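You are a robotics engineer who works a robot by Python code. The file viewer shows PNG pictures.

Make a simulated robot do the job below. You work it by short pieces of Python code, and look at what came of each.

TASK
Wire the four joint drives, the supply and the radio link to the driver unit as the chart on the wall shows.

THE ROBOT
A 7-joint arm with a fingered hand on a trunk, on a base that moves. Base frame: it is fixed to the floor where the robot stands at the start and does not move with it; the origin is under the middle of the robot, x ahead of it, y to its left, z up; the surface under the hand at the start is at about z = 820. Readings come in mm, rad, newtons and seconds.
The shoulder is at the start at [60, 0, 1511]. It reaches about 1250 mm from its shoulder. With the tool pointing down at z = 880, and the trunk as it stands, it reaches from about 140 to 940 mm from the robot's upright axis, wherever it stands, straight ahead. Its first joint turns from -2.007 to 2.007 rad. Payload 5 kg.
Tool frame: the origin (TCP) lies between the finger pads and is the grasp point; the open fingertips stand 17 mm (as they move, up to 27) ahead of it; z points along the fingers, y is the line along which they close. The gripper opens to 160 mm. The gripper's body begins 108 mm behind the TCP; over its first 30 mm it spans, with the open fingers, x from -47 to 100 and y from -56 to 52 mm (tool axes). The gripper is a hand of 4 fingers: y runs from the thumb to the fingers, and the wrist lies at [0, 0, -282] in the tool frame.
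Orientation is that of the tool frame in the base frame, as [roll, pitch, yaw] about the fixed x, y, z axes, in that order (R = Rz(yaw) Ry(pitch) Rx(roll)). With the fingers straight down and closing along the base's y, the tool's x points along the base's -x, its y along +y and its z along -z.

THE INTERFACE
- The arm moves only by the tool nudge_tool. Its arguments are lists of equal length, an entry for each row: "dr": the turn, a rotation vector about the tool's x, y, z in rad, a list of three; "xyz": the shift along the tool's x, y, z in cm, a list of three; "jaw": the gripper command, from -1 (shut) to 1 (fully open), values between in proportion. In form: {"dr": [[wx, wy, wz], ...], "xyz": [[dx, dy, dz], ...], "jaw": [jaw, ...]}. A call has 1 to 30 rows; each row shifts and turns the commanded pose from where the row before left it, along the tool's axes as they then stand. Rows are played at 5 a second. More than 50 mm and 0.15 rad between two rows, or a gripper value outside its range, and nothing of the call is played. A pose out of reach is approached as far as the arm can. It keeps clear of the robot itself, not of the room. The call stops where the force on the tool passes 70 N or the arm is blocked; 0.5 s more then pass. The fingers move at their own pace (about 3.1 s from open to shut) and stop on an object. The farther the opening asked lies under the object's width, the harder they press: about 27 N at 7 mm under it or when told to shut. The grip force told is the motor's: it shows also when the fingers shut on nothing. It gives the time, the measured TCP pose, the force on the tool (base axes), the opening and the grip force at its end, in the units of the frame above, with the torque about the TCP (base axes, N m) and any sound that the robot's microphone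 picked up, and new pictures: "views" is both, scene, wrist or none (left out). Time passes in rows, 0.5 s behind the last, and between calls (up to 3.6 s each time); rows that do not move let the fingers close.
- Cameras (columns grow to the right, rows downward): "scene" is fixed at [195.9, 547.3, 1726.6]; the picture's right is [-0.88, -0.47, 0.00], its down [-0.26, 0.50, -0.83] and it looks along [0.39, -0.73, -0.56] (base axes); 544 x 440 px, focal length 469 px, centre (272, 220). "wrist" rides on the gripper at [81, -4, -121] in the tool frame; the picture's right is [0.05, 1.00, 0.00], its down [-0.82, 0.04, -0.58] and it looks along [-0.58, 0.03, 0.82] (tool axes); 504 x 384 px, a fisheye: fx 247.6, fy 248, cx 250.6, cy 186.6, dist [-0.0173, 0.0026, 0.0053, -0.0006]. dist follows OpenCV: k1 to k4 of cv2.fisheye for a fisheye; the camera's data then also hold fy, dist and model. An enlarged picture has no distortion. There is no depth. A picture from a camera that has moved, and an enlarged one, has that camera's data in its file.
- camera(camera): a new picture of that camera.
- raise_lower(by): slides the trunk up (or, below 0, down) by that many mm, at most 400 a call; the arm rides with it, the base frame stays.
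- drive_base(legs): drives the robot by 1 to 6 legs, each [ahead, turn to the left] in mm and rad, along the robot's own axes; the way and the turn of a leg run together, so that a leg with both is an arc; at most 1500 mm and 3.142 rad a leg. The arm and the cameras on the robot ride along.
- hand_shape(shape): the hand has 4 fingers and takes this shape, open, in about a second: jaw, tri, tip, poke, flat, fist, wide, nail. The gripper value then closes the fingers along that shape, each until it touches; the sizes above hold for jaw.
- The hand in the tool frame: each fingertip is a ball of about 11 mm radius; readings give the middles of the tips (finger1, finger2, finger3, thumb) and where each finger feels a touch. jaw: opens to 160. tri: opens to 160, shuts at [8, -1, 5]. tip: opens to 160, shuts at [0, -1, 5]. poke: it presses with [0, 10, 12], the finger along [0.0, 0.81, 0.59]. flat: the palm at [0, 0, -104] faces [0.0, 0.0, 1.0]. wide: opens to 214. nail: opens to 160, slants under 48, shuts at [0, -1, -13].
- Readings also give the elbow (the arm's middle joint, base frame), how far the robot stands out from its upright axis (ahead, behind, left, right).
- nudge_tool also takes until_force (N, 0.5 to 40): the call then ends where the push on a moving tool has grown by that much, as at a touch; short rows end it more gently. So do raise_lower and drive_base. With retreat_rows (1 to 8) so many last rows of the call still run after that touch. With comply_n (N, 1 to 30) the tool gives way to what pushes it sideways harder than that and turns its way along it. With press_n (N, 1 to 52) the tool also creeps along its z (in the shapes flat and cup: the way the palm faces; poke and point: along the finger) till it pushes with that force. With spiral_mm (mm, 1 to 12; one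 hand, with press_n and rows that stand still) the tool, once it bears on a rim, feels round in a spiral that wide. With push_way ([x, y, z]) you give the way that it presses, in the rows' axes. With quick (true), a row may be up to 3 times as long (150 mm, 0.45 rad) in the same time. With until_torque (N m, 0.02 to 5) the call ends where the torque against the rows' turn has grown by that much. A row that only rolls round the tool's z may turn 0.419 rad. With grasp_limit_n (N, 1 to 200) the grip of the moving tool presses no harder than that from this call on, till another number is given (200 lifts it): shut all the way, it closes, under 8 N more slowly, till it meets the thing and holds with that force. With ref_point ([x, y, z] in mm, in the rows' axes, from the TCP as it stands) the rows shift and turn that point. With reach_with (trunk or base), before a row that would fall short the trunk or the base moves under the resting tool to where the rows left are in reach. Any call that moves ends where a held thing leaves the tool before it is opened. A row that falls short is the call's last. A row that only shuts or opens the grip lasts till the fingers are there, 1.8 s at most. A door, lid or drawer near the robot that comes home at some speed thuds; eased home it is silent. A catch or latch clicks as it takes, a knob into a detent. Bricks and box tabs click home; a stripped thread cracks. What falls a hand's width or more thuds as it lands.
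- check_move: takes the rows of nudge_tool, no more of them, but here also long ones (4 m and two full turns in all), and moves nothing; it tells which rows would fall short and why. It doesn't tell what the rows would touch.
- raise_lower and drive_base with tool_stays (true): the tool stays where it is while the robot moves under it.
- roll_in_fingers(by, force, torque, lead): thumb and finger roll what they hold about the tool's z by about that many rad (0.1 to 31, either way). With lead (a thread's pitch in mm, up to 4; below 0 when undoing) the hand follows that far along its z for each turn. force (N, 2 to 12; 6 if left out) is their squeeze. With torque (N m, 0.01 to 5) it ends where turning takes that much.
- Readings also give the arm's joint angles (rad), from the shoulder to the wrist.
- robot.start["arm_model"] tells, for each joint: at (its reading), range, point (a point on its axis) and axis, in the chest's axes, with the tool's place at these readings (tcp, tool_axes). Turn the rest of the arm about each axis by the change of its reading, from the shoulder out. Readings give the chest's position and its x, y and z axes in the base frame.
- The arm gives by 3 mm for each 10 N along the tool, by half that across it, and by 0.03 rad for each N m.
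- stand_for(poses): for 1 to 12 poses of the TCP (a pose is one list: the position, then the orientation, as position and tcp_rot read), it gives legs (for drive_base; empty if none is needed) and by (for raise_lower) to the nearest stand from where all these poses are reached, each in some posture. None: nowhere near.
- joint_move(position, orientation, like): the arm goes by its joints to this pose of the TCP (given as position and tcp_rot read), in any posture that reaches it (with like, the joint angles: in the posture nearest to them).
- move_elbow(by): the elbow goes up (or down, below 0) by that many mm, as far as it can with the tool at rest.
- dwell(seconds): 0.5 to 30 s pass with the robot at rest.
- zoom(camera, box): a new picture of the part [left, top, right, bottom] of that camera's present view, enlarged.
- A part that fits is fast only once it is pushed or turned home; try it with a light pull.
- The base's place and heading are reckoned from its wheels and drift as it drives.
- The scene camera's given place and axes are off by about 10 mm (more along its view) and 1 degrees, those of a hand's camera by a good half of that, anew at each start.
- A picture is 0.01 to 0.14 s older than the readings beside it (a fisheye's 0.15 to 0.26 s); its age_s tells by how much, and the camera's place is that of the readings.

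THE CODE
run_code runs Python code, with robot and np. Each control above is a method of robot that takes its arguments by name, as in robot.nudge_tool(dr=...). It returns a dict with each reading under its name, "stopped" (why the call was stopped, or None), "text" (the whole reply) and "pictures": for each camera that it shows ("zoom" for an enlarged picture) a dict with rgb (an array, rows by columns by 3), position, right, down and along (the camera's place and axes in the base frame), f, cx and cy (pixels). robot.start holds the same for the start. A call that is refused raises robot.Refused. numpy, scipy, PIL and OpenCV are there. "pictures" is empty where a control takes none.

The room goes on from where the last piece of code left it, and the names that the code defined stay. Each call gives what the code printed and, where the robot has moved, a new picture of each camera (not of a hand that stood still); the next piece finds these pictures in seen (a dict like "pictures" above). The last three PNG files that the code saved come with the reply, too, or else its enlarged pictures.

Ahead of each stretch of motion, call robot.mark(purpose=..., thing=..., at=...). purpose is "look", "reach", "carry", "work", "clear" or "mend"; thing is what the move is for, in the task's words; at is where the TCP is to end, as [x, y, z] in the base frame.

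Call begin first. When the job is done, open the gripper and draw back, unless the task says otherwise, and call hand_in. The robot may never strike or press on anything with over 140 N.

Request:
begin()

```text
The code runs in /workdir/runs/start0.
t: 0.0
position: [279.4, -678.1, 1127.0]
tcp_rot: [-3.14, 0.0, -3.14]
force: [0.9, 0.2, 0.5]
ft_torque: [-0.03, -0.03, -0.05]
finger_gap: 159.8
finger_force: 0.0
shape: jaw
fingertips: [[30.7, 89.6, 7.0], [0.2, 90.0, 7.2], [-29.6, 89.1, 6.8], [0.0, -91.9, 3.7]]
joint angles: [1.607, 1.007, 0.504, 1.637, -0.702, 0.684, -2.311]
elbow: [65.0, -445.4, 1747.3]
trunk travel left (down, up): [-866.0, 124.0]
robot x, y, heading: [2.4, -1.6, 0.001]
stands out: [349.0, 310.0, 350.0, 786.0]
chest position: [-0.4, -0.4, 1512.0]
chest axes: [[1.0, 0.0, 0.0], [0.0, 1.0, 0.0002], [0.0, -0.0002, 1.0]]
at 0 s; pictures: scene, wrist
```

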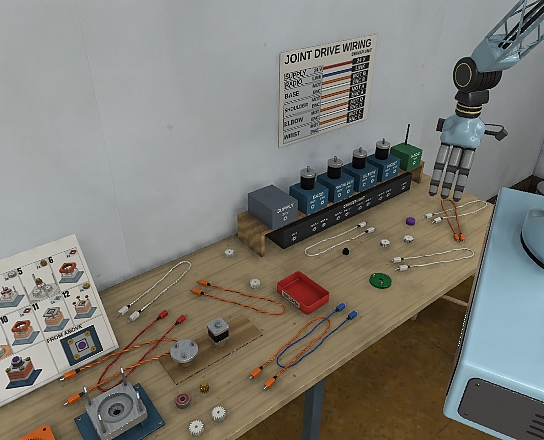

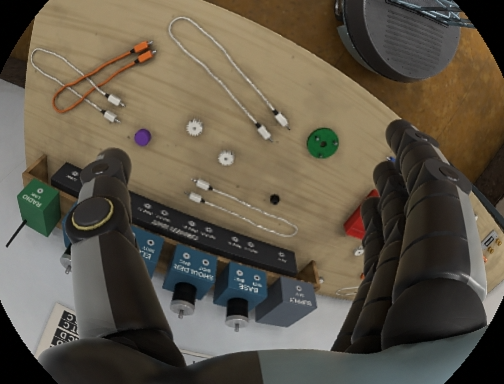

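```python
from PIL import Image
import cv2, json
print({k:(v if k not in('pictures','text') else None) for k,v in robot.start.items()})
for k,p in robot.start['pictures'].items():
    print(k,{a:b for a,b in p.items() if a!='rgb'}, p['rgb'].shape)
def zoom(cam,box,name=None):
    r=robot.zoom(camera=cam,box=box)
    p=r['pictures']['zoom']
    if name: Image.fromarray(p['rgb']).save(name)
    return p
z1=zoom('scene',[270,25,390,155],'a.png')
z2=zoom('scene',[235,150,345,260],'b.png')
z3=zoom('scene',[325,120,435,230],'c.png')
print(z1['rgb'].shape,{a:b for a,b in z1.items() if a!='rgb'})
```

```text
{'stopped': None, 'text': None, 't': 0.0, 'position': [279.4, -678.1, 1127.0], 'tcp_rot': [-3.14, 0.0, -3.14], 'force': [0.9, 0.2, 0.5], 'ft_torque': [-0.03, -0.03, -0.05], 'finger_gap': 159.8, 'finger_force': 0.0, 'shape': 'jaw', 'fingertips': [[30.7, 89.6, 7.0], [0.2, 90.0, 7.2], [-29.6, 89.1, 6.8], [0.0, -91.9, 3.7]], 'joint angles': [1.607, 1.007, 0.504, 1.637, -0.702, 0.684, -2.311], 'elbow': [65.0, -445.4, 1747.3], 'trunk travel left (down, up)': [-866.0, 124.0], 'robot x, y, heading': [2.4, -1.6, 0.001], 'stands out': [349.0, 310.0, 350.0, 786.0], 'chest position': [-0.4, -0.4, 1512.0], 'chest axes': [[1.0, 0.0, 0.0], [0.0, 1.0, 0.0002], [0.0, -0.0002, 1.0]], 'pictures': None, 'arm_model': {'at': [1.6071, 1.00775, 0.50405, 1.63782, -0.70215, 0.68469, -2.31151], 'range': [[-1.95477, 1.95477], [-0.31416, 2.70526], [-2.56563, 2.56563], [0.03491, 2.56563], [-2.86234, 2.86234], [-2.00713, 2.00713], [-3.00197, 3.00197]], 'point': [[60.0, 0.4, -99.9], [60.0, 0.4, 0.1], [55.4, -126.2, 80.0], [64.7, -442.4, 234.6], [133.6, -543.2, 141.3], [279.8, -677.0, -101.4], [279.8, -677.0, -171.4]], 'axis': [[0.0, -0.0002, -1.0], [0.9993, -0.0364, 0.0], [-0.0308, -0.845, 0.5339], [0.8844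, 0.2259, 0.4084], [0.4667, -0.427, -0.7745], [0.6748, 0.738, -0.0002], [0.0, -0.0003, -1.0]], 'slides': [False, False, False, False, False, False, False], 'tcp': [279.8, -677.1, -383.1], 'tool_axes': [[-1.0, 0.0, 0.0], [0.0, 1.0, -0.0003], [0.0, -0.0003, -1.0]]}}
scene {'position': array([ 195.9,  547.3, 1726.6]), 'right': array([-0.8833, -0.4688,  0.    ]), 'down': array([-0.2634,  0.4964, -0.8271]), 'along': array([ 0.3877, -0.7306, -0.562 ]), 'f': 469.0, 'cx': 272.0, 'cy': 220.0, 'age_s': 0.116} (440, 544, 3)
wrist {'position': array([ 199.4, -682.6, 1248.9]), 'right': array([-0.0514,  0.9987, -0.0012]), 'down': array([0.8158, 0.0426, 0.5767]), 'along': array([ 0.5761,  0.0287, -0.8169]), 'f': 247.6, 'cx': 250.6, 'cy': 186.6, 'fy': 248.0, 'dist': array([-0.0173,  0.0026,  0.0053, -0.0006]), 'model': 'fisheye', 'age_s': 0.197} (384, 504, 3)
(440, 544, 3) {'position': array([ 195.9,  547.3, 1726.6]), 'right': array([-0.8833, -0.4688,  0.    ]), 'down': array([-0.2634,  0.4964, -0.8271]), 'along': array([ 0.3877, -0.7306, -0.562 ]), 'f': 1587.4, 'cx': 75.7, 'cy': 660.0, 'age_s': 0.116}
at 0 s; pictures: a.png, b.png, c.png
```

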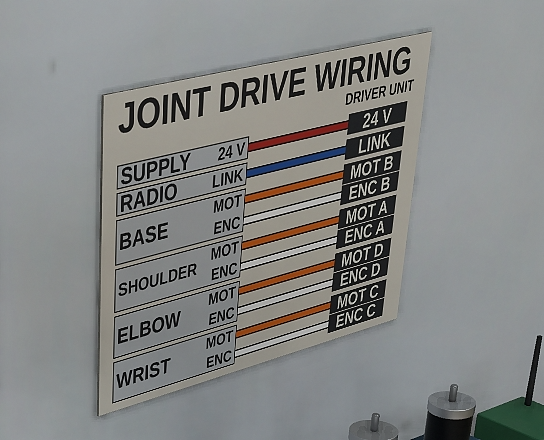

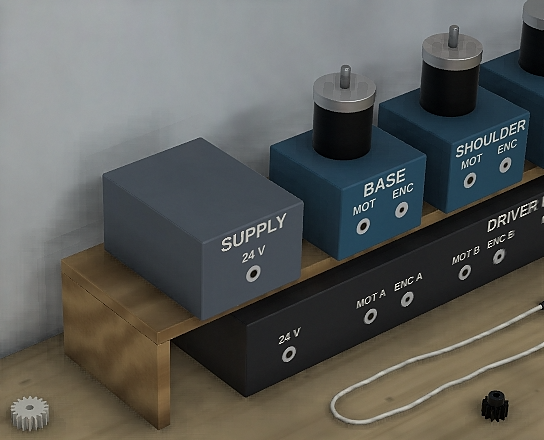

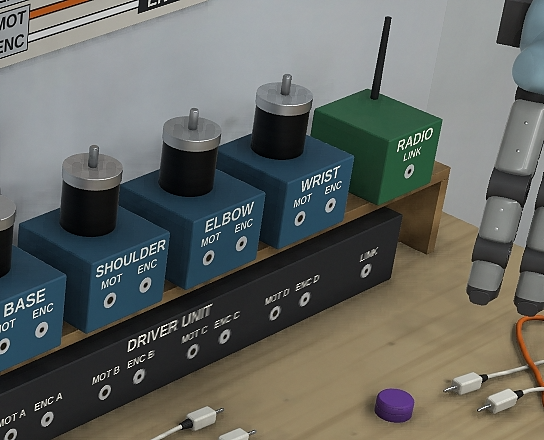

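```python
z1=zoom('scene',[50,250,230,410],'a.png')
z2=zoom('scene',[180,260,370,400],'b.png')
z3=zoom('scene',[290,170,500,300],'c.png')
```

```text
at 0 s; pictures: a.png, b.png, c.png
```

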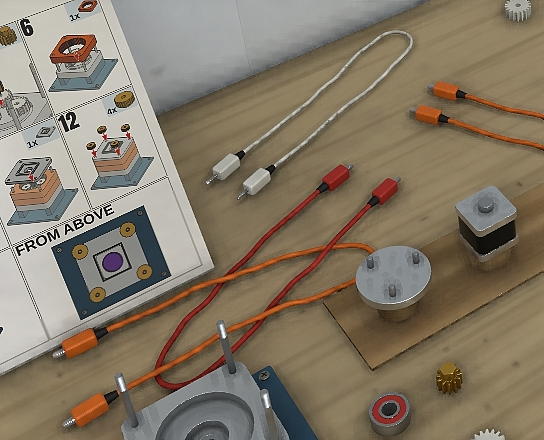

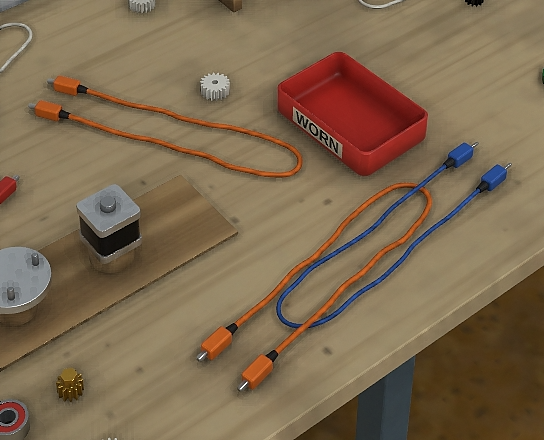

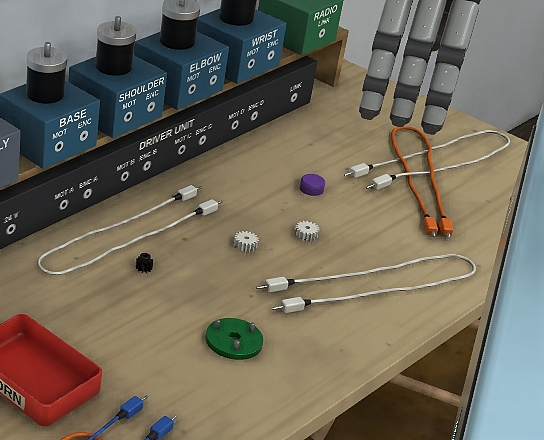

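```python
z1=zoom('wrist',[20,20,180,150],'a.png')
z2=zoom('wrist',[235,95,305,155],'b.png')
z3=zoom('wrist',[130,160,330,340],'c.png')
print({a:b for a,b in z1.items() if a!='rgb'})
```

```text
{'position': array([ 199.4, -682.6, 1248.9]), 'right': array([-0.0514,  0.9987, -0.0012]), 'down': array([0.8158, 0.0426, 0.5767]), 'along': array([ 0.5761,  0.0287, -0.8169]), 'f': 253.1, 'cx': 542.7, 'cy': 542.7, 'age_s': 0.197}
at 0 s; pictures: a.png, b.png, c.png
```

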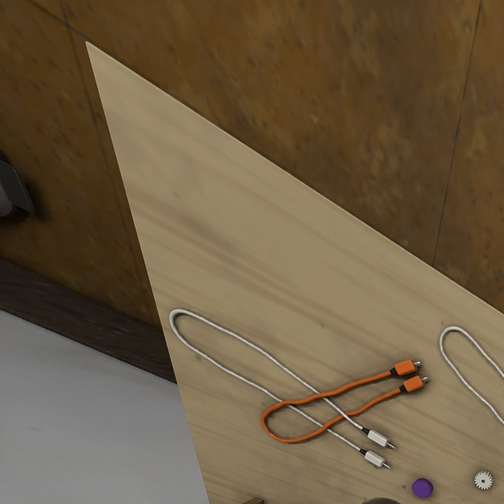

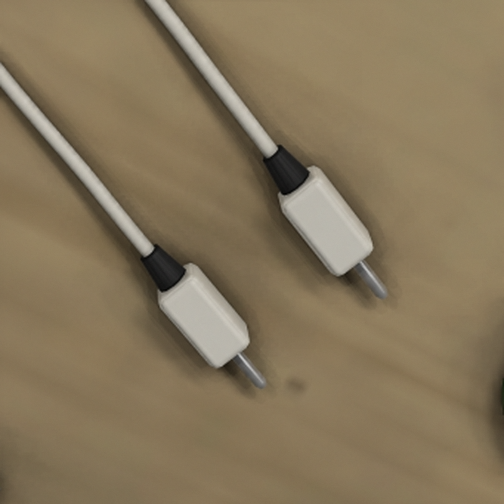

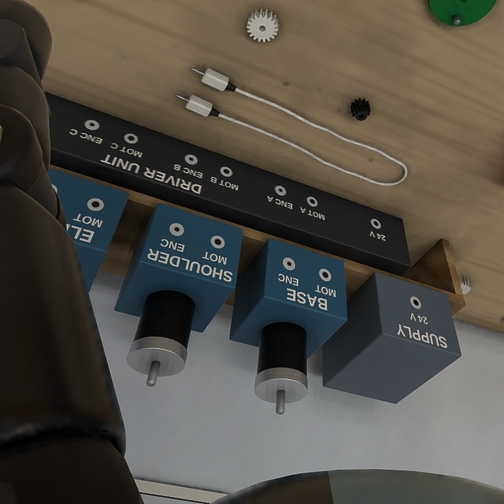

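```python
from scipy.spatial.transform import Rotation as Rot
np.set_printoptions(precision=1,suppress=True,linewidth=160)
def axes(p):
    M=np.array([p['right'],p['down'],p['along']],float)
    U,S,V=np.linalg.svd(M); return U@V
def proj(p,X):
    X=np.asarray(X,float); c=(X-np.array(p['position']))@axes(p).T
    if p.get('model')=='fisheye':
        r=np.hypot(c[...,0],c[...,1]); th=np.arctan2(r,c[...,2]); k=p['dist']
        td=th*(1+k[0]*th**2+k[1]*th**4+k[2]*th**6+k[3]*th**8); s=td/np.maximum(r,1e-9)
        return np.stack([p['cx']+p['f']*c[...,0]*s,p['cy']+p['fy']*c[...,1]*s],-1)
    return np.stack([p['cx']+p['f']*c[...,0]/c[...,2],p['cy']+p['f']*c[...,1]/c[...,2]],-1)
def rayc(p,u,v):
    if p.get('model')=='fisheye':
        x=(u-p['cx'])/p['f'];y=(v-p['cy'])/p['fy'];td=np.hypot(x,y);th=td;k=p['dist']
        for i in range(30): th=td/(1+k[0]*th**2+k[1]*th**4+k[2]*th**6+k[3]*th**8)
        d=np.array([np.sin(th)*x/max(td,1e-9),np.sin(th)*y/max(td,1e-9),np.cos(th)])
    else:
        d=np.array([(u-p['cx'])/p['f'],(v-p['cy'])/p['f'],1.]);d/=np.linalg.norm(d)
    return d
def ray(p,u,v): return np.array(p['position'],float),rayc(p,u,v)@axes(p)
def onz(p,u,v,z):
    o,d=ray(p,u,v); return o+d*(z-o[2])/d[2]
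def tri(*rs):
    A=np.zeros((3,3));b=np.zeros(3)
    for o,d in rs:
        P=np.eye(3)-np.outer(d,d);A+=P;b+=P@o
    X=np.linalg.solve(A,b)
    return X,[float(np.round(np.linalg.norm(np.cross(X-o,d)),2)) for o,d in rs]
def tiles(cam,W,H,w,h,ov=6):
    out=[]
    for y in np.linspace(0,H-h,int(np.ceil((H-h)/(h-ov)))+1):
        for x in np.linspace(0,W-w,int(np.ceil((W-w)/(w-ov)))+1):
            out.append(zoom(cam,[int(x),int(y),int(x)+w,int(y)+h]))
    return out
def ortho(ps,fn,shape):
    X=fn(*np.meshgrid(np.arange(shape[1]),np.arange(shape[0])))
    out=np.zeros((*shape,3),np.uint8);best=np.full(shape,-1e9)
    for p in ps:
        uv=proj(p,X);h,w=p['rgb'].shape[:2]
        m=np.minimum(np.minimum(uv[...,0],w-1-uv[...,0]),np.minimum(uv[...,1],h-1-uv[...,1]))
        ok=(m>0)&(m>best)&(((X-p['position'])@axes(p)[2])>0)
        im=cv2.remap(p['rgb'],(uv[...,0]-.5).astype('f4'),(uv[...,1]-.5).astype('f4'),cv2.INTER_LINEAR)
        out[ok]=im[ok];best[ok]=m[ok]
    return out
import time
t0=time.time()
ST=tiles('scene',544,440,136,110)
print(len(ST),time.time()-t0, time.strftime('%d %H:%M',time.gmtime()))
def topview(ps,x0,x1,y0,y1,s,z,grid=100):
    # picture up = +x, picture left = +y
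    shape=(int((x1-x0)*s),int((y1-y0)*s))
    im=ortho(ps,lambda c,r:np.stack([x1-r/s,y1-c/s,np.full(c.shape,z)],-1),shape)
    for x in range(int(np.ceil(x0/grid))*grid,int(x1),grid):
        r=int((x1-x)*s);im[r,::4]=(0,255,255);cv2.putText(im,str(x),(2,r-2),0,.45,(255,255,0),1)
    for y in range(int(np.ceil(y0/grid))*grid,int(y1),grid):
        c=int((y1-y)*s)
        if c<shape[1]: im[::4,c]=(0,255,255);cv2.putText(im,str(y),(c+2,12),0,.45,(255,255,0),1)
    return im
Image.fromarray(topview(ST,100,1500,-1300,500,0.8,822)).save('a.png')
```

```text
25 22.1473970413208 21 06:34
Traceback (most recent call last):
  File "code4", line 61, in <module>
    Image.fromarray(topview(ST,100,1500,-1300,500,0.8,822)).save('a.png')
                    ~~~~~~~^^^^^^^^^^^^^^^^^^^^^^^^^^^^^^^
  File "code4", line 56, in topview
    r=int((x1-x)*s);im[r,::4]=(0,255,255);cv2.putText(im,str(x),(2,r-2),0,.45,(255,255,0),1)
                    ~~^^^^^^^
IndexError: index 1120 is out of bounds for axis 0 with size 1120
at 0 s; pictures: 033_zoom.png, 034_zoom.png, 035_zoom.png
```

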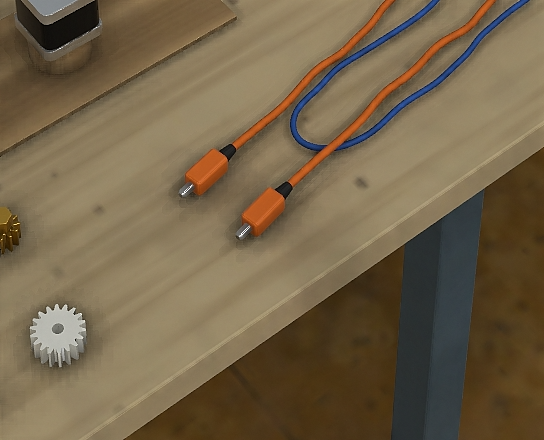

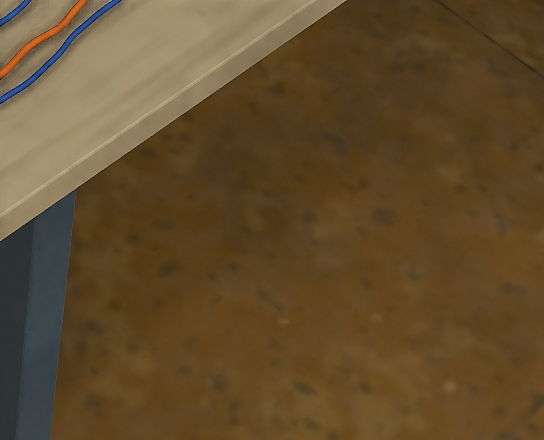

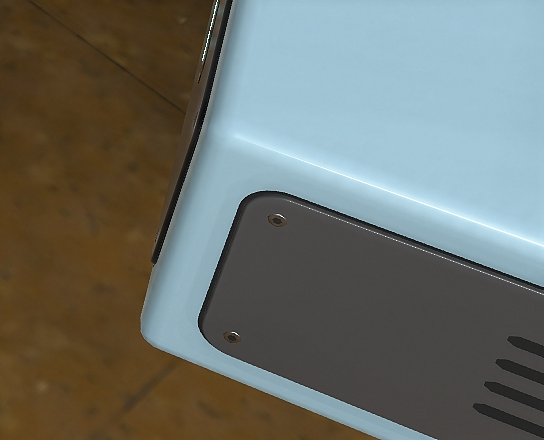

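```python
def topview(ps,x0,x1,y0,y1,s,z,grid=100):
    shape=(int((x1-x0)*s),int((y1-y0)*s))
    im=ortho(ps,lambda c,r:np.stack([x1-r/s,y1-c/s,np.full(c.shape,z)],-1),shape)
    for x in range(int(np.ceil(x0/grid))*grid,int(x1),grid):
        r=int((x1-x)*s)
        if r<shape[0]: im[r,::4]=(0,255,255);cv2.putText(im,str(x),(2,r-2),0,.45,(255,255,0),1)
    for y in range(int(np.ceil(y0/grid))*grid,int(y1),grid):
        c=int((y1-y)*s)
        if c<shape[1]: im[::4,c]=(0,255,255);cv2.putText(im,str(y),(c+2,12),0,.45,(255,255,0),1)
    return im
Image.fromarray(topview(ST,0,1400,-1400,500,0.7,822)).save('a.png')
W0=robot.start['pictures']['wrist']
Image.fromarray(topview([W0],0,1400,-1400,500,0.7,822)).save('b.png')
```

```text
at 0 s; pictures: a.png, b.png
```

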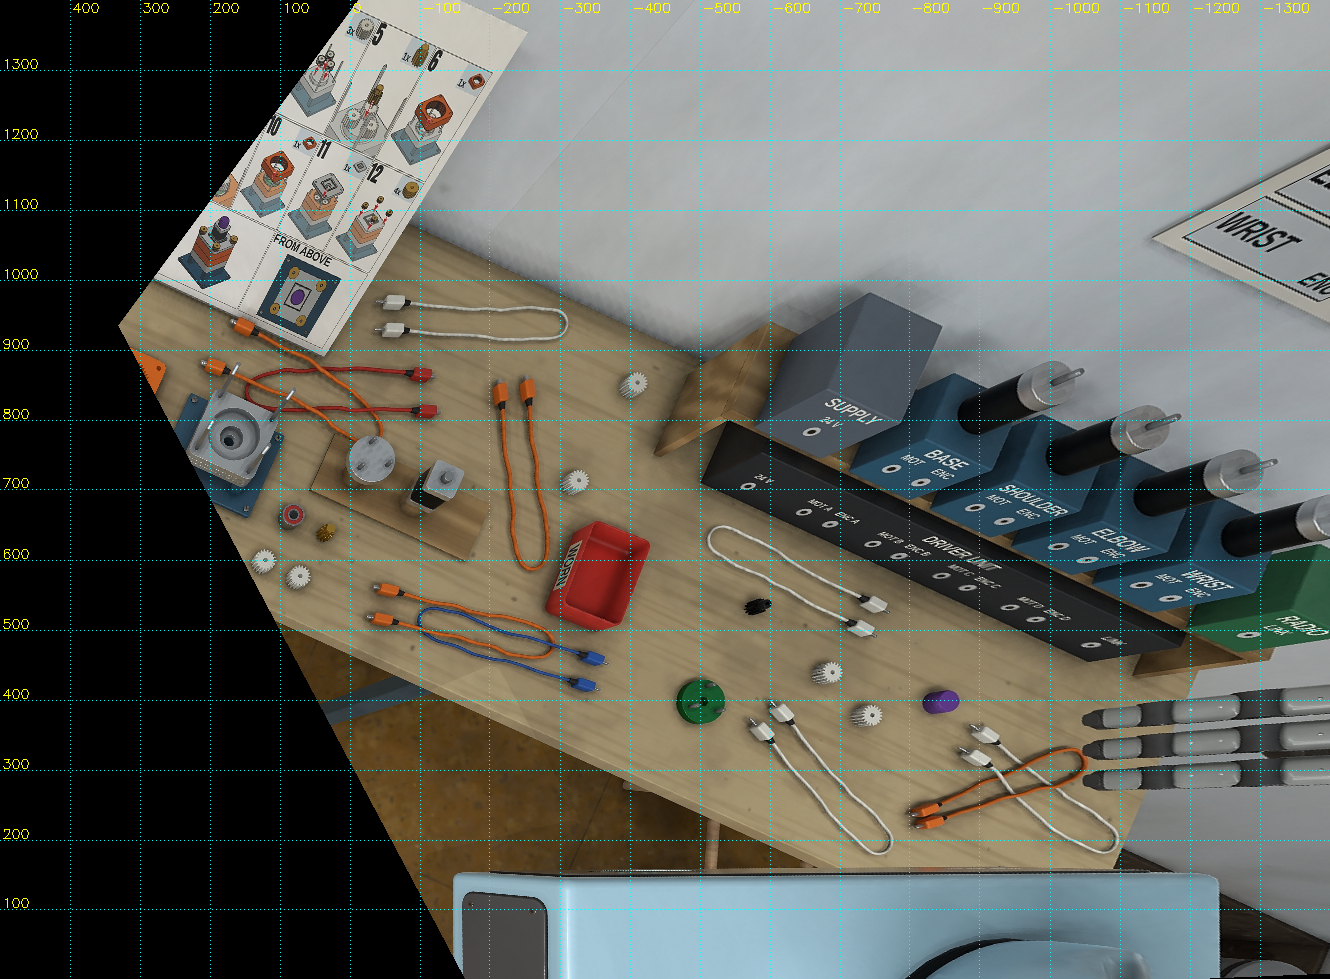

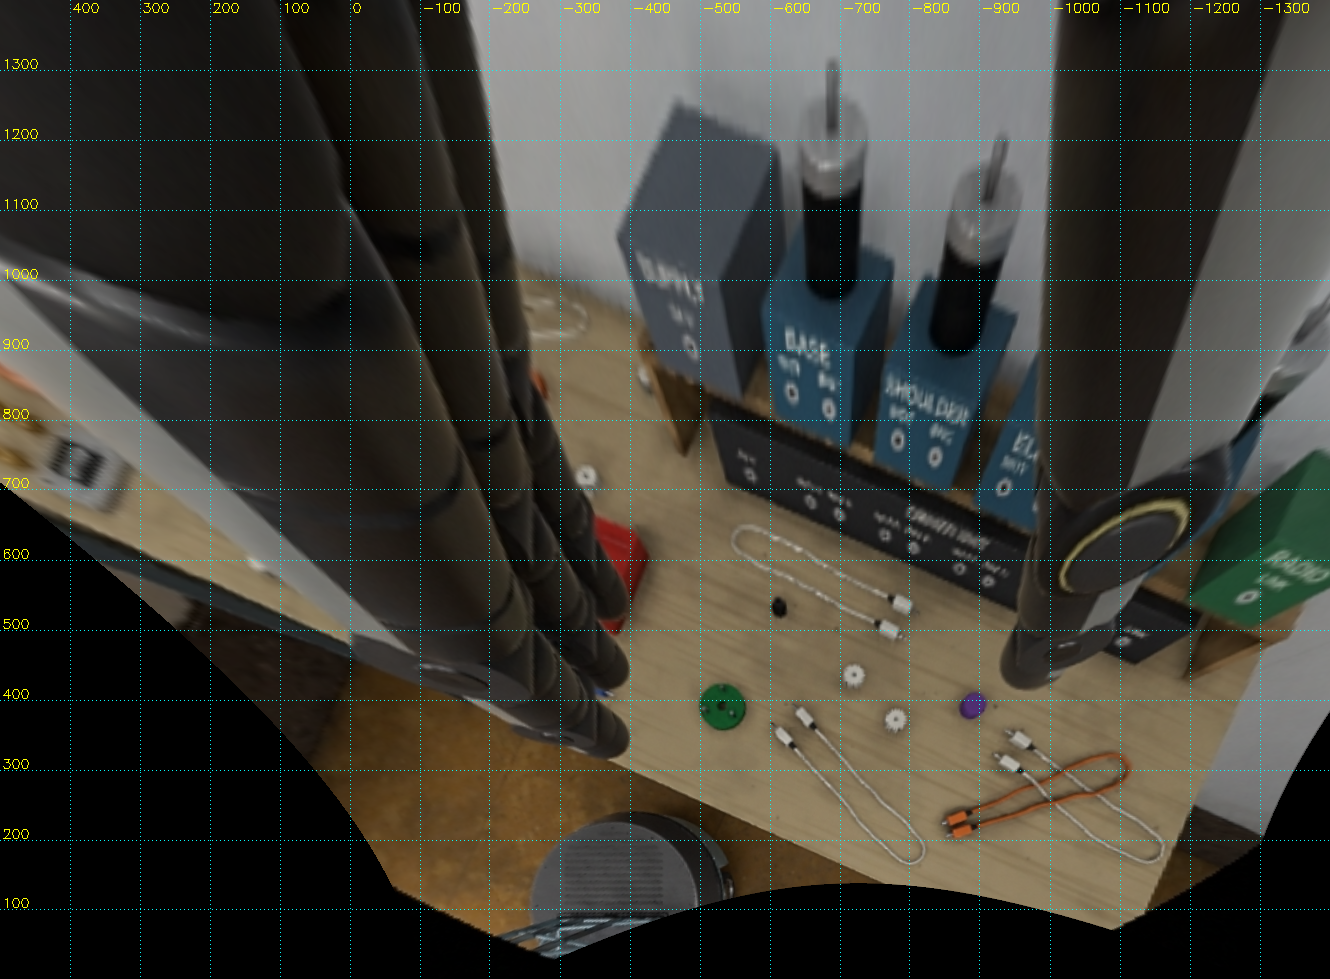

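```python
import pickle
def wzoom(cam_p,X,half_mm):
    # enlarged picture about a world point
    name='wrist' if cam_p.get('model')=='fisheye' else 'scene'
    A=axes(cam_p);X=np.asarray(X,float);d=X-cam_p['position'];d/=np.linalg.norm(d)
    r=A[0]-d*(A[0]@d);r/=np.linalg.norm(r);dn=np.cross(d,r)
    uv=proj(cam_p,np.array([X+r*half_mm,X-r*half_mm,X+dn*half_mm,X-dn*half_mm]))
    h,w=cam_p['rgb'].shape[:2]
    b=[max(0,int(uv[:,0].min())),max(0,int(uv[:,1].min())),min(w,int(uv[:,0].max())+1),min(h,int(uv[:,1].max())+1)]
    return zoom(name,b)
def save(name,*ims,cols=None):
    ims=[i['rgb'] if isinstance(i,dict) else i for i in ims]
    cols=cols or len(ims);h=max(i.shape[0] for i in ims);w=max(i.shape[1] for i in ims)
    rows=(len(ims)+cols-1)//cols;o=np.zeros((rows*h,cols*w,3),np.uint8)
    for k,i in enumerate(ims): o[k//cols*h:k//cols*h+i.shape[0],k%cols*w:k%cols*w+i.shape[1]]=i
    Image.fromarray(o).save(name)
S0=robot.start['pictures']['scene']
SZ=[zoom('scene',b) for b in ([262,180,352,253],[310,160,400,233],[345,135,435,208])]
WZ=[zoom('wrist',b) for b in ([235,235,320,320],[170,215,255,300],[110,185,195,285],[20,160,100,240])]
save('a.png',*SZ,cols=2)
save('b.png',*WZ,cols=2)
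h1=zoom('scene',[400,90,530,210]);h2=zoom('scene',[415,150,485,210])
save('c.png',h1,h2)
```

```text
at 0 s; pictures: a.png, b.png, c.png
```

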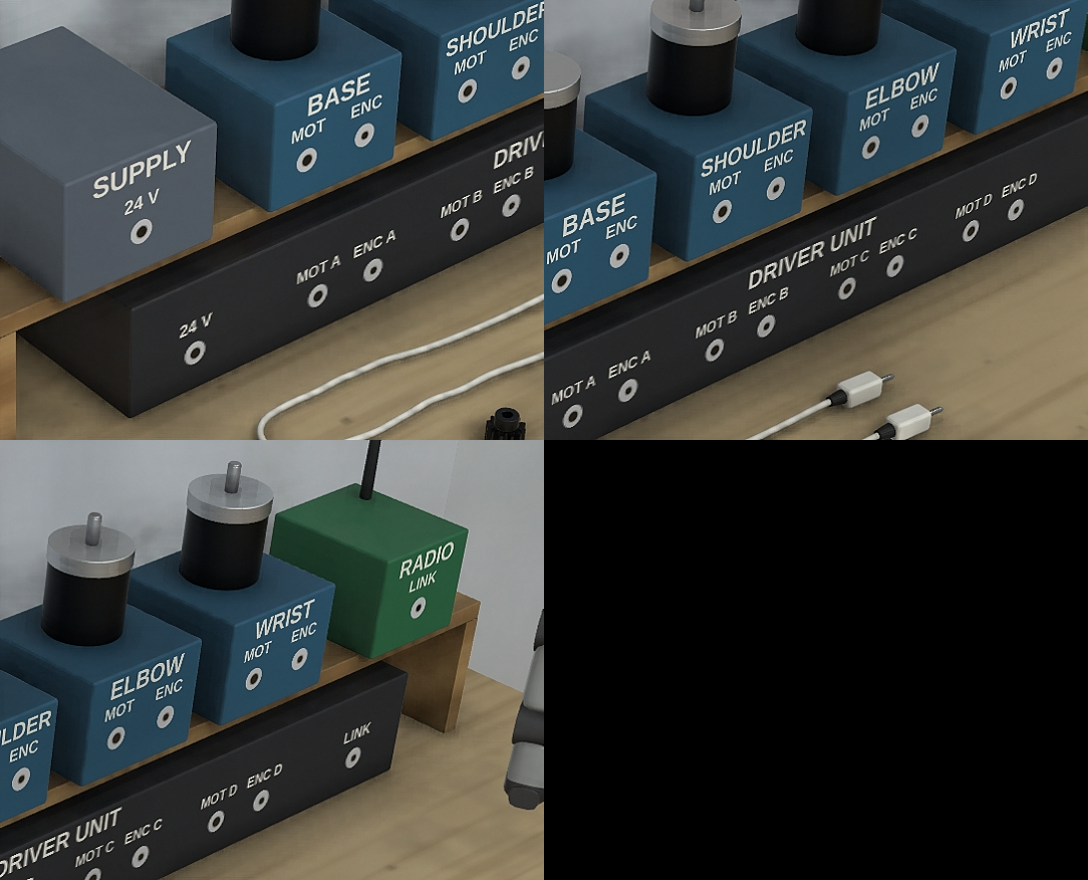

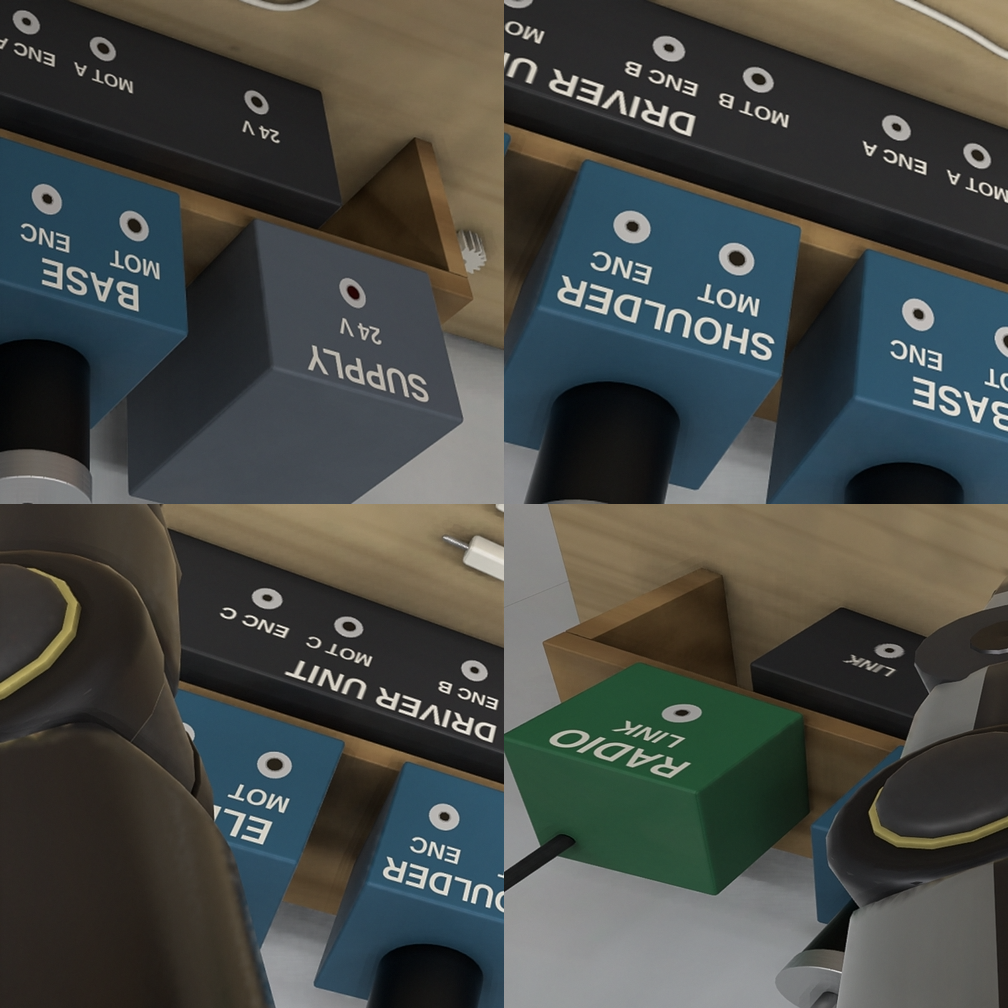

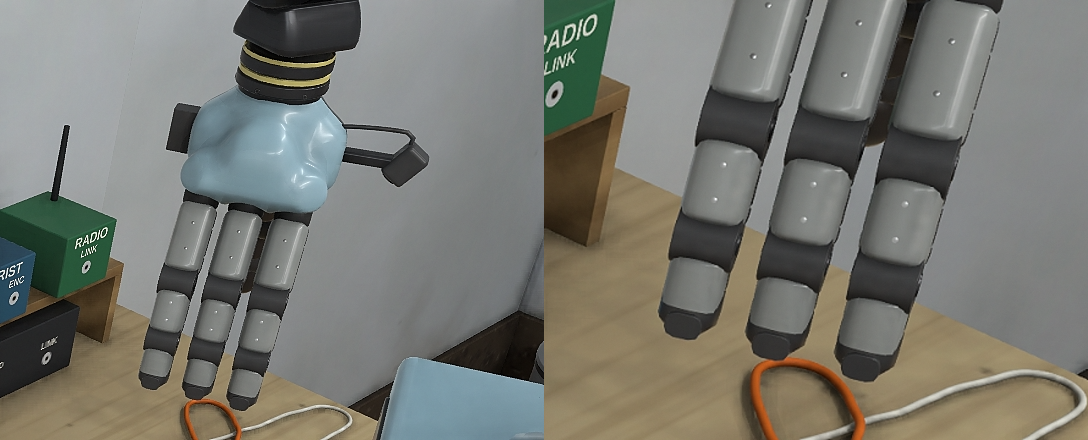

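```python
def rings(p,amin=120,amax=30000):
    im=p['rgb'].astype('f4');g=im.min(2)
    out=[]
    for thr in (105,80,135):
        b=(g>thr).astype('u1')
        cs,hi=cv2.findContours(b,cv2.RETR_CCOMP,cv2.CHAIN_APPROX_NONE)
        if hi is None: continue
        for i,c in enumerate(cs):
            if hi[0][i][3]!=-1 or hi[0][i][2]==-1 or len(c)<20: continue
            a=cv2.contourArea(c)
            if not amin<a<amax: continue
            e=cv2.fitEllipse(c);ae=np.pi*e[1][0]*e[1][1]/4
            if abs(a/ae-1)>.04: continue
            ch=[];j=hi[0][i][2]
            while j!=-1: ch.append(cs[j]);j=hi[0][j][0]
            h=max(ch,key=cv2.contourArea)
            if len(h)<5: continue
            eh=cv2.fitEllipse(h);ra=cv2.contourArea(h)/a
            if not .04<ra<.36 or np.hypot(eh[0][0]-e[0][0],eh[0][1]-e[0][1])>.15*e[1][0]: continue
            if any(np.hypot(o[0]-e[0][0],o[1]-e[0][1])<6 for o in out): continue
            out.append((e[0][0]+.5,e[0][1]+.5,e[1][0]+1,e[1][1]+1,eh[1][1]-1))
    return sorted(out)
for i,p in enumerate(SZ+WZ): print(i,np.array(rings(p)))
```

```text
0 [[141.4 231.5  18.1  28.   13.5]
 [195.  352.9  16.4  26.5  12.9]
 [306.9 160.1  16.6  27.   12.6]
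 [317.7 295.7  15.4  25.8  12.7]
 [364.6 135.3  16.   26.5   9.2]
 [373.  270.   14.7  25.    9.1]
 [459.9 229.6  14.3  25.3  11.8]
 [467.5  91.   15.3  26.2  12.5]
 [511.3 205.6  13.9  24.7   8.8]
 [521.   67.9  14.6  25.6   9. ]]
1 [[ 17.7 280.8  16.7  26.8  13.2]
 [ 28.7 416.3  15.3  25.8  12.7]
 [ 75.5 255.9  16.1  26.3   8.8]
 [ 83.9 390.5  14.7  25.5   9. ]
 [170.7 350.   14.   25.   12.6]
 [178.5 211.4  15.3  25.8  12.5]
 [222.2 326.2  13.9  24.5   8.7]
 [231.9 188.4  14.6  25.5   9. ]
 [303.2 288.4  13.7  24.6  11.5]
 [326.9 147.4  14.4  25.4  12. ]
 [351.1 266.1  12.8  23.9   8.4]
 [376.3 126.1  13.3  24.3   8.9]
 [426.9 230.8  12.4  23.5  11.3]
 [464.7  88.   13.   24.   12. ]
 [471.7 209.9  11.9  23.3   7.8]
 [510.5  68.4  12.4  23.5   8.1]]
2 [[ 21.  339.1  14.6  25.3   9.4]
 [116.2 298.   13.9  24.7  12.6]
 [140.3 416.8  12.8  23.8   8.7]
 [165.6 276.8  13.6  24.4   9.2]
 [216.  381.5  12.4  23.5  11.5]
 [253.9 238.8  13.1  24.3  11.6]
 [261.1 360.6  12.   23.5   7.8]
 [299.7 219.2  12.4  23.9   8.5]
 [353.1 317.8  11.1  22.5   8.6]
 [418.4 167.8  11.5  23.1   8.7]]
3 [[ 26.3  22.4  20.2  28.9  11. ]
 [ 46.9 199.4  26.   33.9  12.1]
 [102.8  48.9  19.2  28.9  14.5]
 [134.2 226.1  24.6  34.1  17.1]
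 [256.5 102.5  17.4  28.2  14.5]
 [352.7 293.1  21.   34.5  17.2]]
4 [[128.1 227.   31.8  38.   13.3]
 [164.9  48.7  23.9  33.2  11.3]
 [232.6 259.   30.8  37.2  17.4]
 [254.3  79.9  23.5  32.3  15.6]
 [392.4 128.   21.8  31.6  10.5]
 [414.1 314.8  27.8  36.4  12.1]
 [473.2 156.2  21.   30.8  14.7]]
5 [[267.1  94.7  20.6  30.7  10.4]
 [274.6 261.1  26.7  35.   16.3]
 [348.7 123.   20.1  29.4  14.2]
 [444.2 313.1  26.2  31.2  10.7]
 [474.5 166.8  19.7  27.4   9.4]]
6 [[177.9 209.2  18.   40.3  14.8]
 [385.5 146.8  13.9  27.5  10.7]]
at 0 s; pictures: none, as the robot has not moved
```

```python
from scipy.optimize import least_squares
sn=[['uV','lV','uBM','lAM','uBE','lAE','lBM','uSM','lBE','uSE'],
    ['uBM','lAM','uBE','lAE','lBM','uSM','lBE','uSE','lCM','uEM','lCE','uEE','lDM','uWM','lDE','uWE'],
    ['uSE','uEM','lCE','uEE','lDM','uWM','lDE','uWE','lL','uL']]
wn=[['lAE','uBE','lAM','uBM','lV','uV'],['uSE','lBE','uSM','lBM','lAE','uBE','lAM'],['lCE','uEM','lCM','uSE','lBE'],['uL','lL']]
so={};wo={}
for p,ns in zip(SZ,sn):
    for r,n in zip(rings(p),ns): so.setdefault(n,[]).append(rayc(p,r[0],r[1]))
for p,ns in zip(WZ,wn):
    for r,n in zip(rings(p),ns): wo.setdefault(n,[]).append(rayc(p,r[0],r[1]))
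print({n:np.round(np.ptp(v,axis=0).max()*1000,2) for n,v in wo.items() if len(v)>1})
so={n:np.mean(v,0) for n,v in so.items()};wo={n:np.mean(v,0) for n,v in wo.items()}
for n in wo:
    print(n,*tri((S0['position'],so[n]@axes(S0)),(W0['position'],wo[n]@axes(W0))))
# fingertips in the scene picture
def pose(r): return np.array(r['position'],float),Rot.from_euler('xyz',r['tcp_rot']).as_matrix()
P0,R0=pose(robot.start)
print(robot.start['tcp_rot'],R0)
im=h2['rgb'].copy()
for f in robot.start['fingertips']:
    uv=proj(h2,P0+R0@np.array(f));print(uv);cv2.circle(im,tuple(int(x) for x in uv),int(11*h2['f']/1300),(255,0,0),1)
save('a.png',im)
```

```text
{'lAE': np.float64(0.22), 'uBE': np.float64(0.14), 'lAM': np.float64(0.29), 'uSE': np.float64(0.19), 'lBE': np.float64(0.32)}
lAE [ 659.1 -695.7  820.2] [6.32, 6.32]
uBE [ 664.  -680.6  918.6] [7.68, 7.68]
lAM [ 675.5 -655.6  821.8] [6.17, 6.17]
uBM [ 680.4 -640.5  920. ] [7.38, 7.38]
lV [ 710.5 -571.1  824.9] [5.77, 5.77]
uV [ 725.3 -533.1  923.1] [6.69, 6.69]
uSE [ 617.1 -796.9  914.1] [8.5, 8.5]
lBE [ 616.1 -802.8  815. ] [6.78, 6.78]
uSM [ 633.5 -755.8  915.8] [8.18, 8.18]
lBM [ 632.4 -761.7  817.2] [6.6, 6.6]
lCE [ 573.3 -913.3  808.3] [7.29, 7.29]
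uEM [ 586.7 -874.2  910.5] [9.07, 9.07]
lCM [ 589.5 -870.6  811.2] [7.11, 7.11]
uL [  479.8 -1170.    889.7] [11.7, 11.7]
lL [  496.6 -1127.4   789.9] [8.19, 8.19]
[-3.14, 0.0, -3.14] [[-1. -0.  0.]
 [-0.  1. -0.]
 [ 0. -0. -1.]]
[369.7 294.2]
[278.5 274.4]
[192.2 252.4]
[368.5  56.6]
at 0 s; pictures: a.png
```

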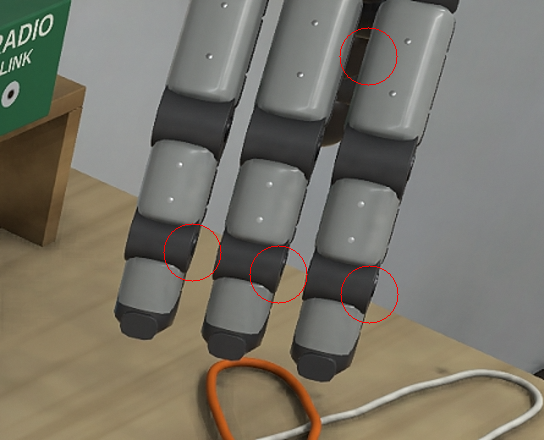

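```python
def corr(p,x):
    # x: shift (camera axes, mm), turn (camera axes, rad)
    q=dict(p);A=axes(p);q['position']=np.array(p['position'])+x[:3]@A
    A2=Rot.from_rotvec(x[3:]).as_matrix().T@A
    q['right'],q['down'],q['along']=A2;return q
WT=[zoom('wrist',b) for b in ([110,100,260,200],[240,90,360,220],[60,30,170,140])]
SZ2=[zoom('scene',b) for b in ([335,200,435,295],)]
save('a.png',*WT,SZ2[0],cols=2)
```

```text
at 0 s; pictures: a.png
```

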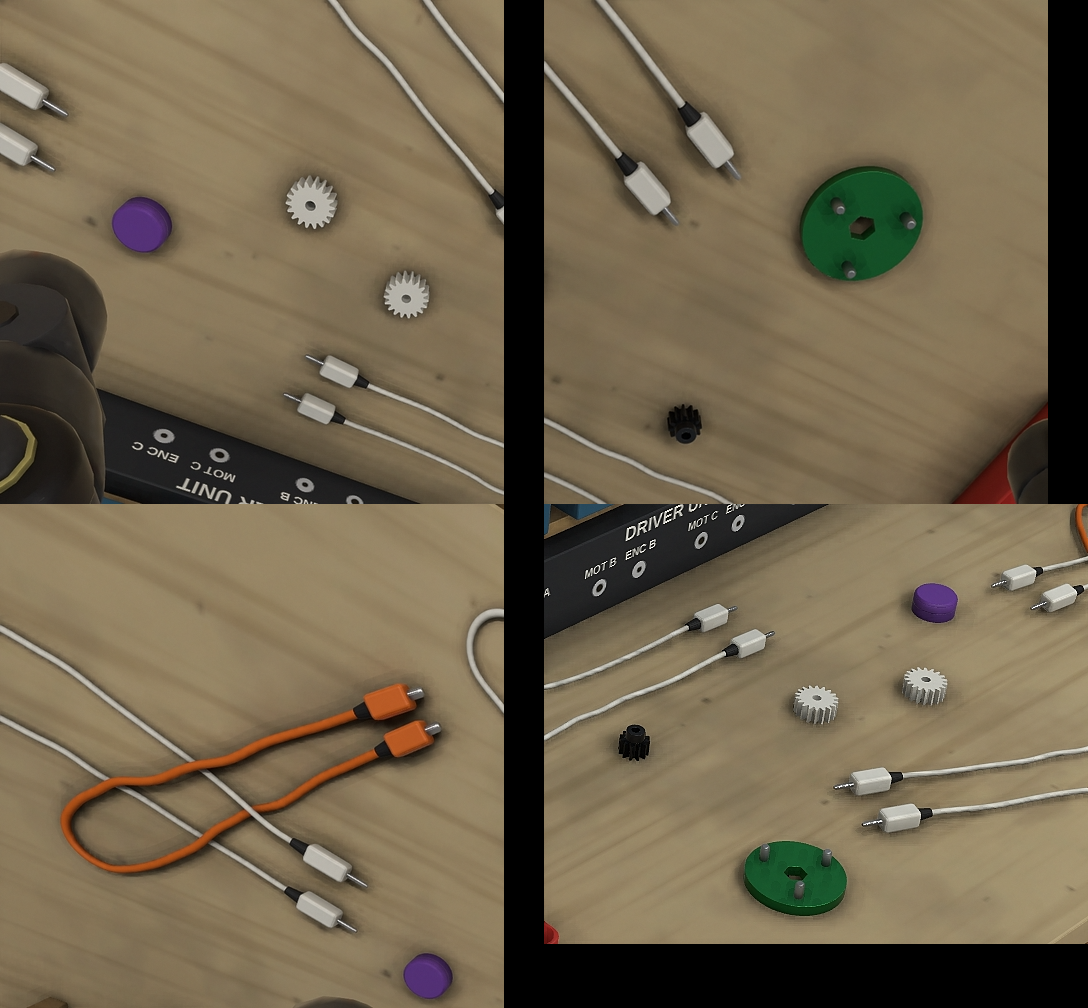

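```python
ex={ # name: (wrist obs, scene obs, z or None)
'sp1':((WT[0],92,220),(SZ2[0],417,77),820),
'sp2':((WT[1],204,184),(SZ2[0],302,335),820),
'sp3':((WT[1],115,376),(SZ2[0],162,199),820),
'g1':((WT[0],310.5,205.5),(SZ2[0],382,175.5),None),
'g2':((WT[0],406.5,299),(SZ2[0],273.5,194),None),
'p1':((WT[0],306,356),(SZ2[0],230,129),828),
'p2':((WT[0],285,396),(SZ2[0],192,104),828),
'p3':((WT[1],195,178),(SZ2[0],319,321),828),
'p4':((WT[1],132,223),(SZ2[0],291,283),828),
'p5':((WT[0],67,114),(SZ2[0],488,104),828),
'p6':((WT[0],54,170),(SZ2[0],449,82),828)}
for n,(a,b,z) in ex.items(): wo[n]=rayc(*a);so[n]=rayc(*b)
names=list(wo)
ft=[(rayc(h2,*uv),P0+R0@np.array(f)) for uv,f in zip([(323,345),(233,323),(147,303)],robot.start['fingertips'])]
def res(x):
    s=corr(S0,x[:6]);w=corr(W0,x[6:12]);r=list(x[:3]/8)+list(x[3:6]/.012)+list(x[6:9]/4)+list(x[9:12]/.007)
    X=x[12:].reshape(-1,3);D=dict(zip(names,X))
    for n in names:
        sg=.0003 if n[0] in 'ul' else .0008
        for c,o in((s,so),(w,wo)):
            d=axes(c)@(D[n]-c['position']);r+=list((d/np.linalg.norm(d)-o[n])/sg)
        if n in ex and ex[n][2]: r.append((D[n][2]-ex[n][2])/4)
    for k in 'ul':
        zz=np.array([D[n][2] for n in names if n[0]==k]);r+=list((zz-zz.mean())/.3)
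    for o,Xf in ft:
        d=axes(s)@(Xf-s['position']);r+=list((d/np.linalg.norm(d)-o)/.002)
    return np.array(r)
X0=[tri((S0['position'],so[n]@axes(S0)),(W0['position'],wo[n]@axes(W0)))[0] for n in names]
sol=least_squares(res,np.r_[np.zeros(12),np.ravel(X0)],x_scale='jac')
XS=sol.x[:6];XW=sol.x[6:12];print(sol.cost,XS[:3],np.degrees(XS[3:]),XW[:3],np.degrees(XW[3:]))
D=dict(zip(names,sol.x[12:].reshape(-1,3)))
L=np.array([D[n] for n in names if n[0]=='l']);tt=D['lL']-D['lV'];th=np.arctan2(tt[1],tt[0])+np.pi/2;print(np.degrees(th))
N=np.array([np.cos(th),np.sin(th),0]);T=np.array([-np.sin(th),np.cos(th),0])
for n in names: print(n,D[n],'n %.1f t %.1f'%(D[n]@N,D[n]@T))
```

```text
118.79435292946091 [ 4.4 -1.4 -7.1] [ 0.6  0.4 -0.1] [-2.5  2.8  6.2] [ 0.4 -0.   0.4]
-24.468038047196856
lAE [ 641.9 -700.2  840.1] n 874.3 t -371.4
uBE [ 648.1 -686.8  934.4] n 874.4 t -356.7
lAM [ 659.3 -662.1  840.1] n 874.3 t -329.6
uBM [ 665.5 -648.6  934.4] n 874.4 t -314.8
lV [ 696.2 -581.2  840.1] n 874.4 t -240.6
uV [ 712.7 -545.1  934.2] n 874.5 t -201.0
uSE [ 598.5 -795.9  934.4] n 874.4 t -476.5
lBE [ 596.4 -800.3  840.1] n 874.3 t -481.4
uSM [ 615.8 -757.7  934.4] n 874.4 t -434.6
lBM [ 613.7 -762.2  840.1] n 874.3 t -439.6
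lCE [ 550.8 -900.5  840.1] n 874.3 t -591.5
uEM [ 566.2 -866.7  934.4] n 874.4 t -554.4
lCM [ 568.2 -862.3  840.1] n 874.3 t -549.5
uL [  452.  -1118.2   934.3] n 874.5 t -830.5
lL [  468.4 -1081.8   840. ] n 874.4 t -790.6
sp1 [ 383.9 -912.8  832.9] n 727.5 t -671.9
sp2 [ 375.5 -596.9  813.5] n 589.0 t -387.8
sp3 [ 481.2 -637.9  845.2] n 702.2 t -381.3
g1 [ 370.9 -778.4  828.2] n 660.0 t -554.8
g2 [ 433.4 -719.8  828.7] n 692.6 t -475.7
p1 [ 485.9 -792.6  823.2] n 770.6 t -520.2
p2 [ 521.8 -811.3  823.8] n 810.9 t -522.3
p3 [ 368.5 -604.1  823.3] n 585.6 t -397.2
p4 [ 395.1 -634.3  823.3] n 622.3 t -413.7
p5 [ 323.4 -914.9  824.3] n 673.3 t -698.8
p6 [ 356.9 -932.   824.3] n 710.9 t -700.5
at 0 s; pictures: none, as the robot has not moved
```

```python
names=[n for n in names if not n.startswith('sp')]
X0=[D[n] for n in names]
sol=least_squares(res,np.r_[np.zeros(12),np.ravel(X0)],x_scale='jac')
XS=sol.x[:6];XW=sol.x[6:12];print(sol.cost,XS[:3],np.degrees(XS[3:]),XW[:3],np.degrees(XW[3:]))
D=dict(zip(names,sol.x[12:].reshape(-1,3)))
tt=D['lL']-D['lV'];th=np.arctan2(tt[1],tt[0])+np.pi/2;print(np.degrees(th))
N=np.array([np.cos(th),np.sin(th),0]);T=np.array([-np.sin(th),np.cos(th),0]);Z=np.array([0,0,1.])
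B=np.array([N,T,Z])  # bench coords = B@X
for n in names: print(n,D[n],B@D[n])
def benchview(ps,n0,n1,t0,t1,s,z,grid=100):
    shape=(int((n1-n0)*s),int((t1-t0)*s))
    im=ortho(ps,lambda c,r:np.stack([n1-r/s,t1-c/s,np.full(c.shape,z)],-1)@B,shape)
    if grid:
      for x in range(int(np.ceil(n0/grid))*grid,int(n1),grid):
        r=int((n1-x)*s)
        if r<shape[0]: im[r,::4]=(0,255,255);cv2.putText(im,str(x),(2,r-2),0,.45,(255,255,0),1)
      for y in range(int(np.ceil(t0/grid))*grid,int(t1),grid):
        c=int((t1-y)*s)
        if c<shape[1]: im[::4,c]=(0,255,255);cv2.putText(im,str(y),(c+2,12),0,.45,(255,255,0),1)
    return im
STc=[corr(p,XS) for p in ST]
save('a.png',benchview(STc,350,1080,-950,700,1.0,824))
```

```text
2.4460610056524414 [ 3.7 -0.6 -2.6] [ 0.7  0.5 -0.2] [1.2 0.9 3. ] [0.1 0.  0.2]
-24.330748411638194
lAE [ 638.9 -695.4  845.8] [ 868.6 -370.5  845.8]
uBE [ 645.1 -682.   939.3] [ 868.8 -355.6  939.3]
lAM [ 656.  -657.4  845.8] [ 868.6 -328.8  845.8]
uBM [ 662.2 -643.8  939.3] [ 868.7 -313.8  939.3]
lV [ 692.6 -576.7  845.8] [ 868.6 -240.1  845.8]
uV [ 709.  -540.5  939.3] [ 868.7 -200.3  939.3]
uSE [ 595.8 -790.9  939.3] [ 868.8 -475.1  939.3]
lBE [ 593.7 -795.2  845.8] [ 868.6 -479.9  845.8]
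uSM [ 613.1 -752.7  939.2] [ 868.7 -433.3  939.2]
lBM [ 610.9 -757.2  845.8] [ 868.6 -438.3  845.8]
lCE [ 548.6 -895.   845.8] [ 868.7 -589.5  845.8]
uEM [ 563.9 -861.5  939.3] [ 868.7 -552.7  939.3]
lCM [ 565.8 -857.   845.9] [ 868.6 -547.7  845.9]
uL [  450.6 -1111.9   939.3] [ 868.7 -827.5  939.3]
lL [  467.1 -1075.4   845.8] [ 868.6 -787.4  845.8]
g1 [ 369.3 -774.2  833. ] [ 655.5 -553.3  833. ]
g2 [ 431.4 -715.8  833.4] [ 688.  -474.5  833.4]
p1 [ 484.4 -788.3  827.6] [ 766.1 -518.7  827.6]
p2 [ 520.1 -806.7  828.5] [ 806.3 -520.8  828.5]
p3 [ 366.5 -600.8  827.3] [ 581.5 -396.4  827.3]
p4 [ 393.2 -630.7  827.3] [ 618.1 -412.7  827.3]
p5 [ 322.7 -910.6  828.2] [ 669.2 -696.8  828.2]
p6 [ 356.2 -927.7  828.3] [ 706.8 -698.5  828.3]
at 0 s; pictures: a.png
```

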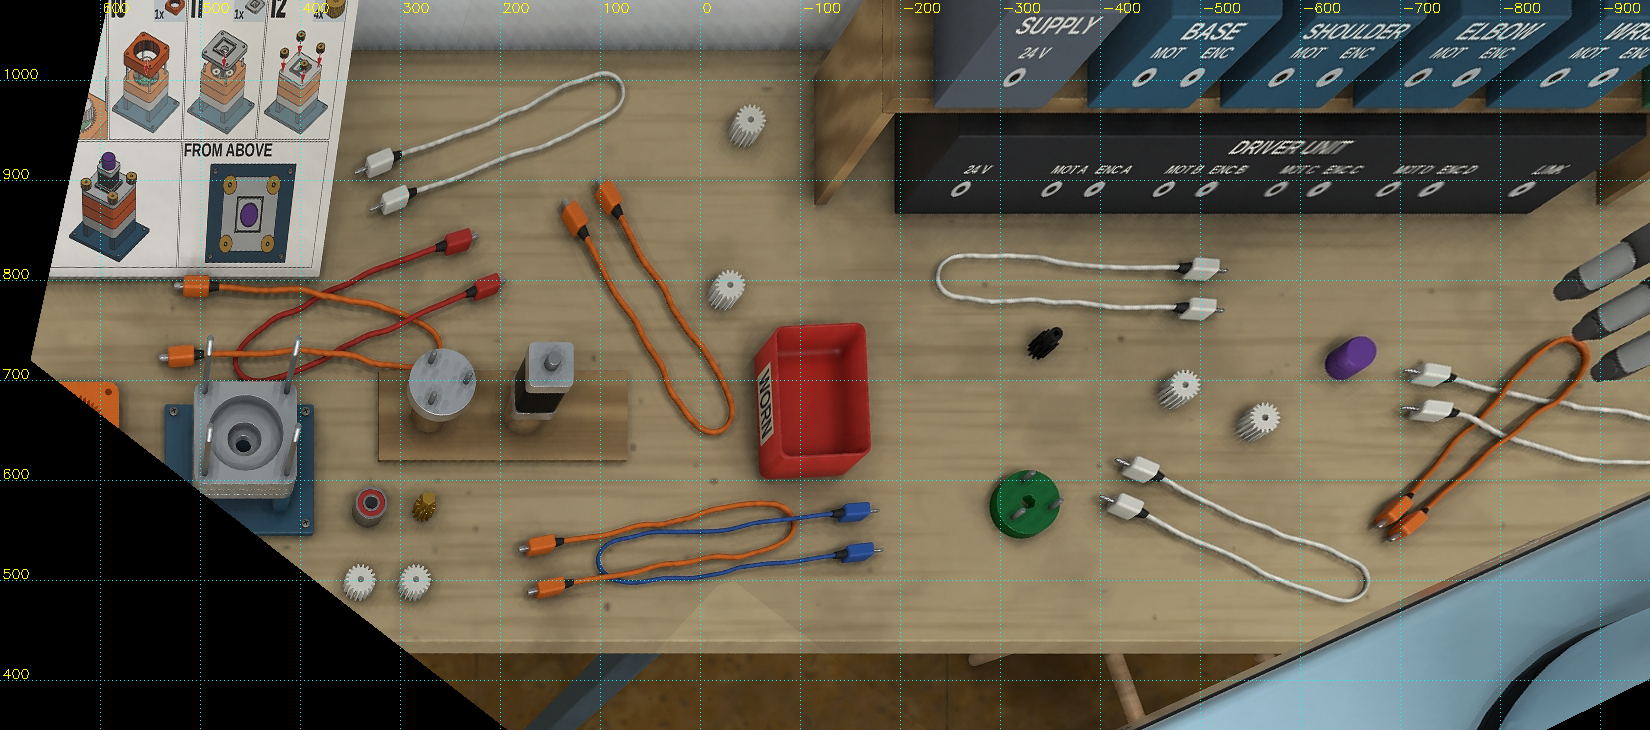

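```python
S0c=corr(S0,XS);W0c=corr(W0,XW)
def bw(n,t,z): return np.array([n,t,z],float)@B
a=[wzoom(W0c,bw(605,-430,827),55),wzoom(W0c,bw(570,-690,827),55),wzoom(W0c,bw(680,-790,824),75),wzoom(W0c,bw(786,-500,827),55)]
save('a.png',*a,cols=2)
b=[wzoom(S0c,bw(515,140,827),70),wzoom(S0c,bw(545,-120,827),80),wzoom(S0c,bw(760,470,827),90),wzoom(S0c,bw(850,200,827),130)]
save('b.png',*b,cols=2)
save('c.png',benchview([corr(a[0],XW)],560,660,-480,-380,6,827,grid=10),benchview([corr(a[1],XW)],520,620,-740,-640,6,827,grid=10))
```

```text
at 0 s; pictures: a.png, b.png, c.png
```

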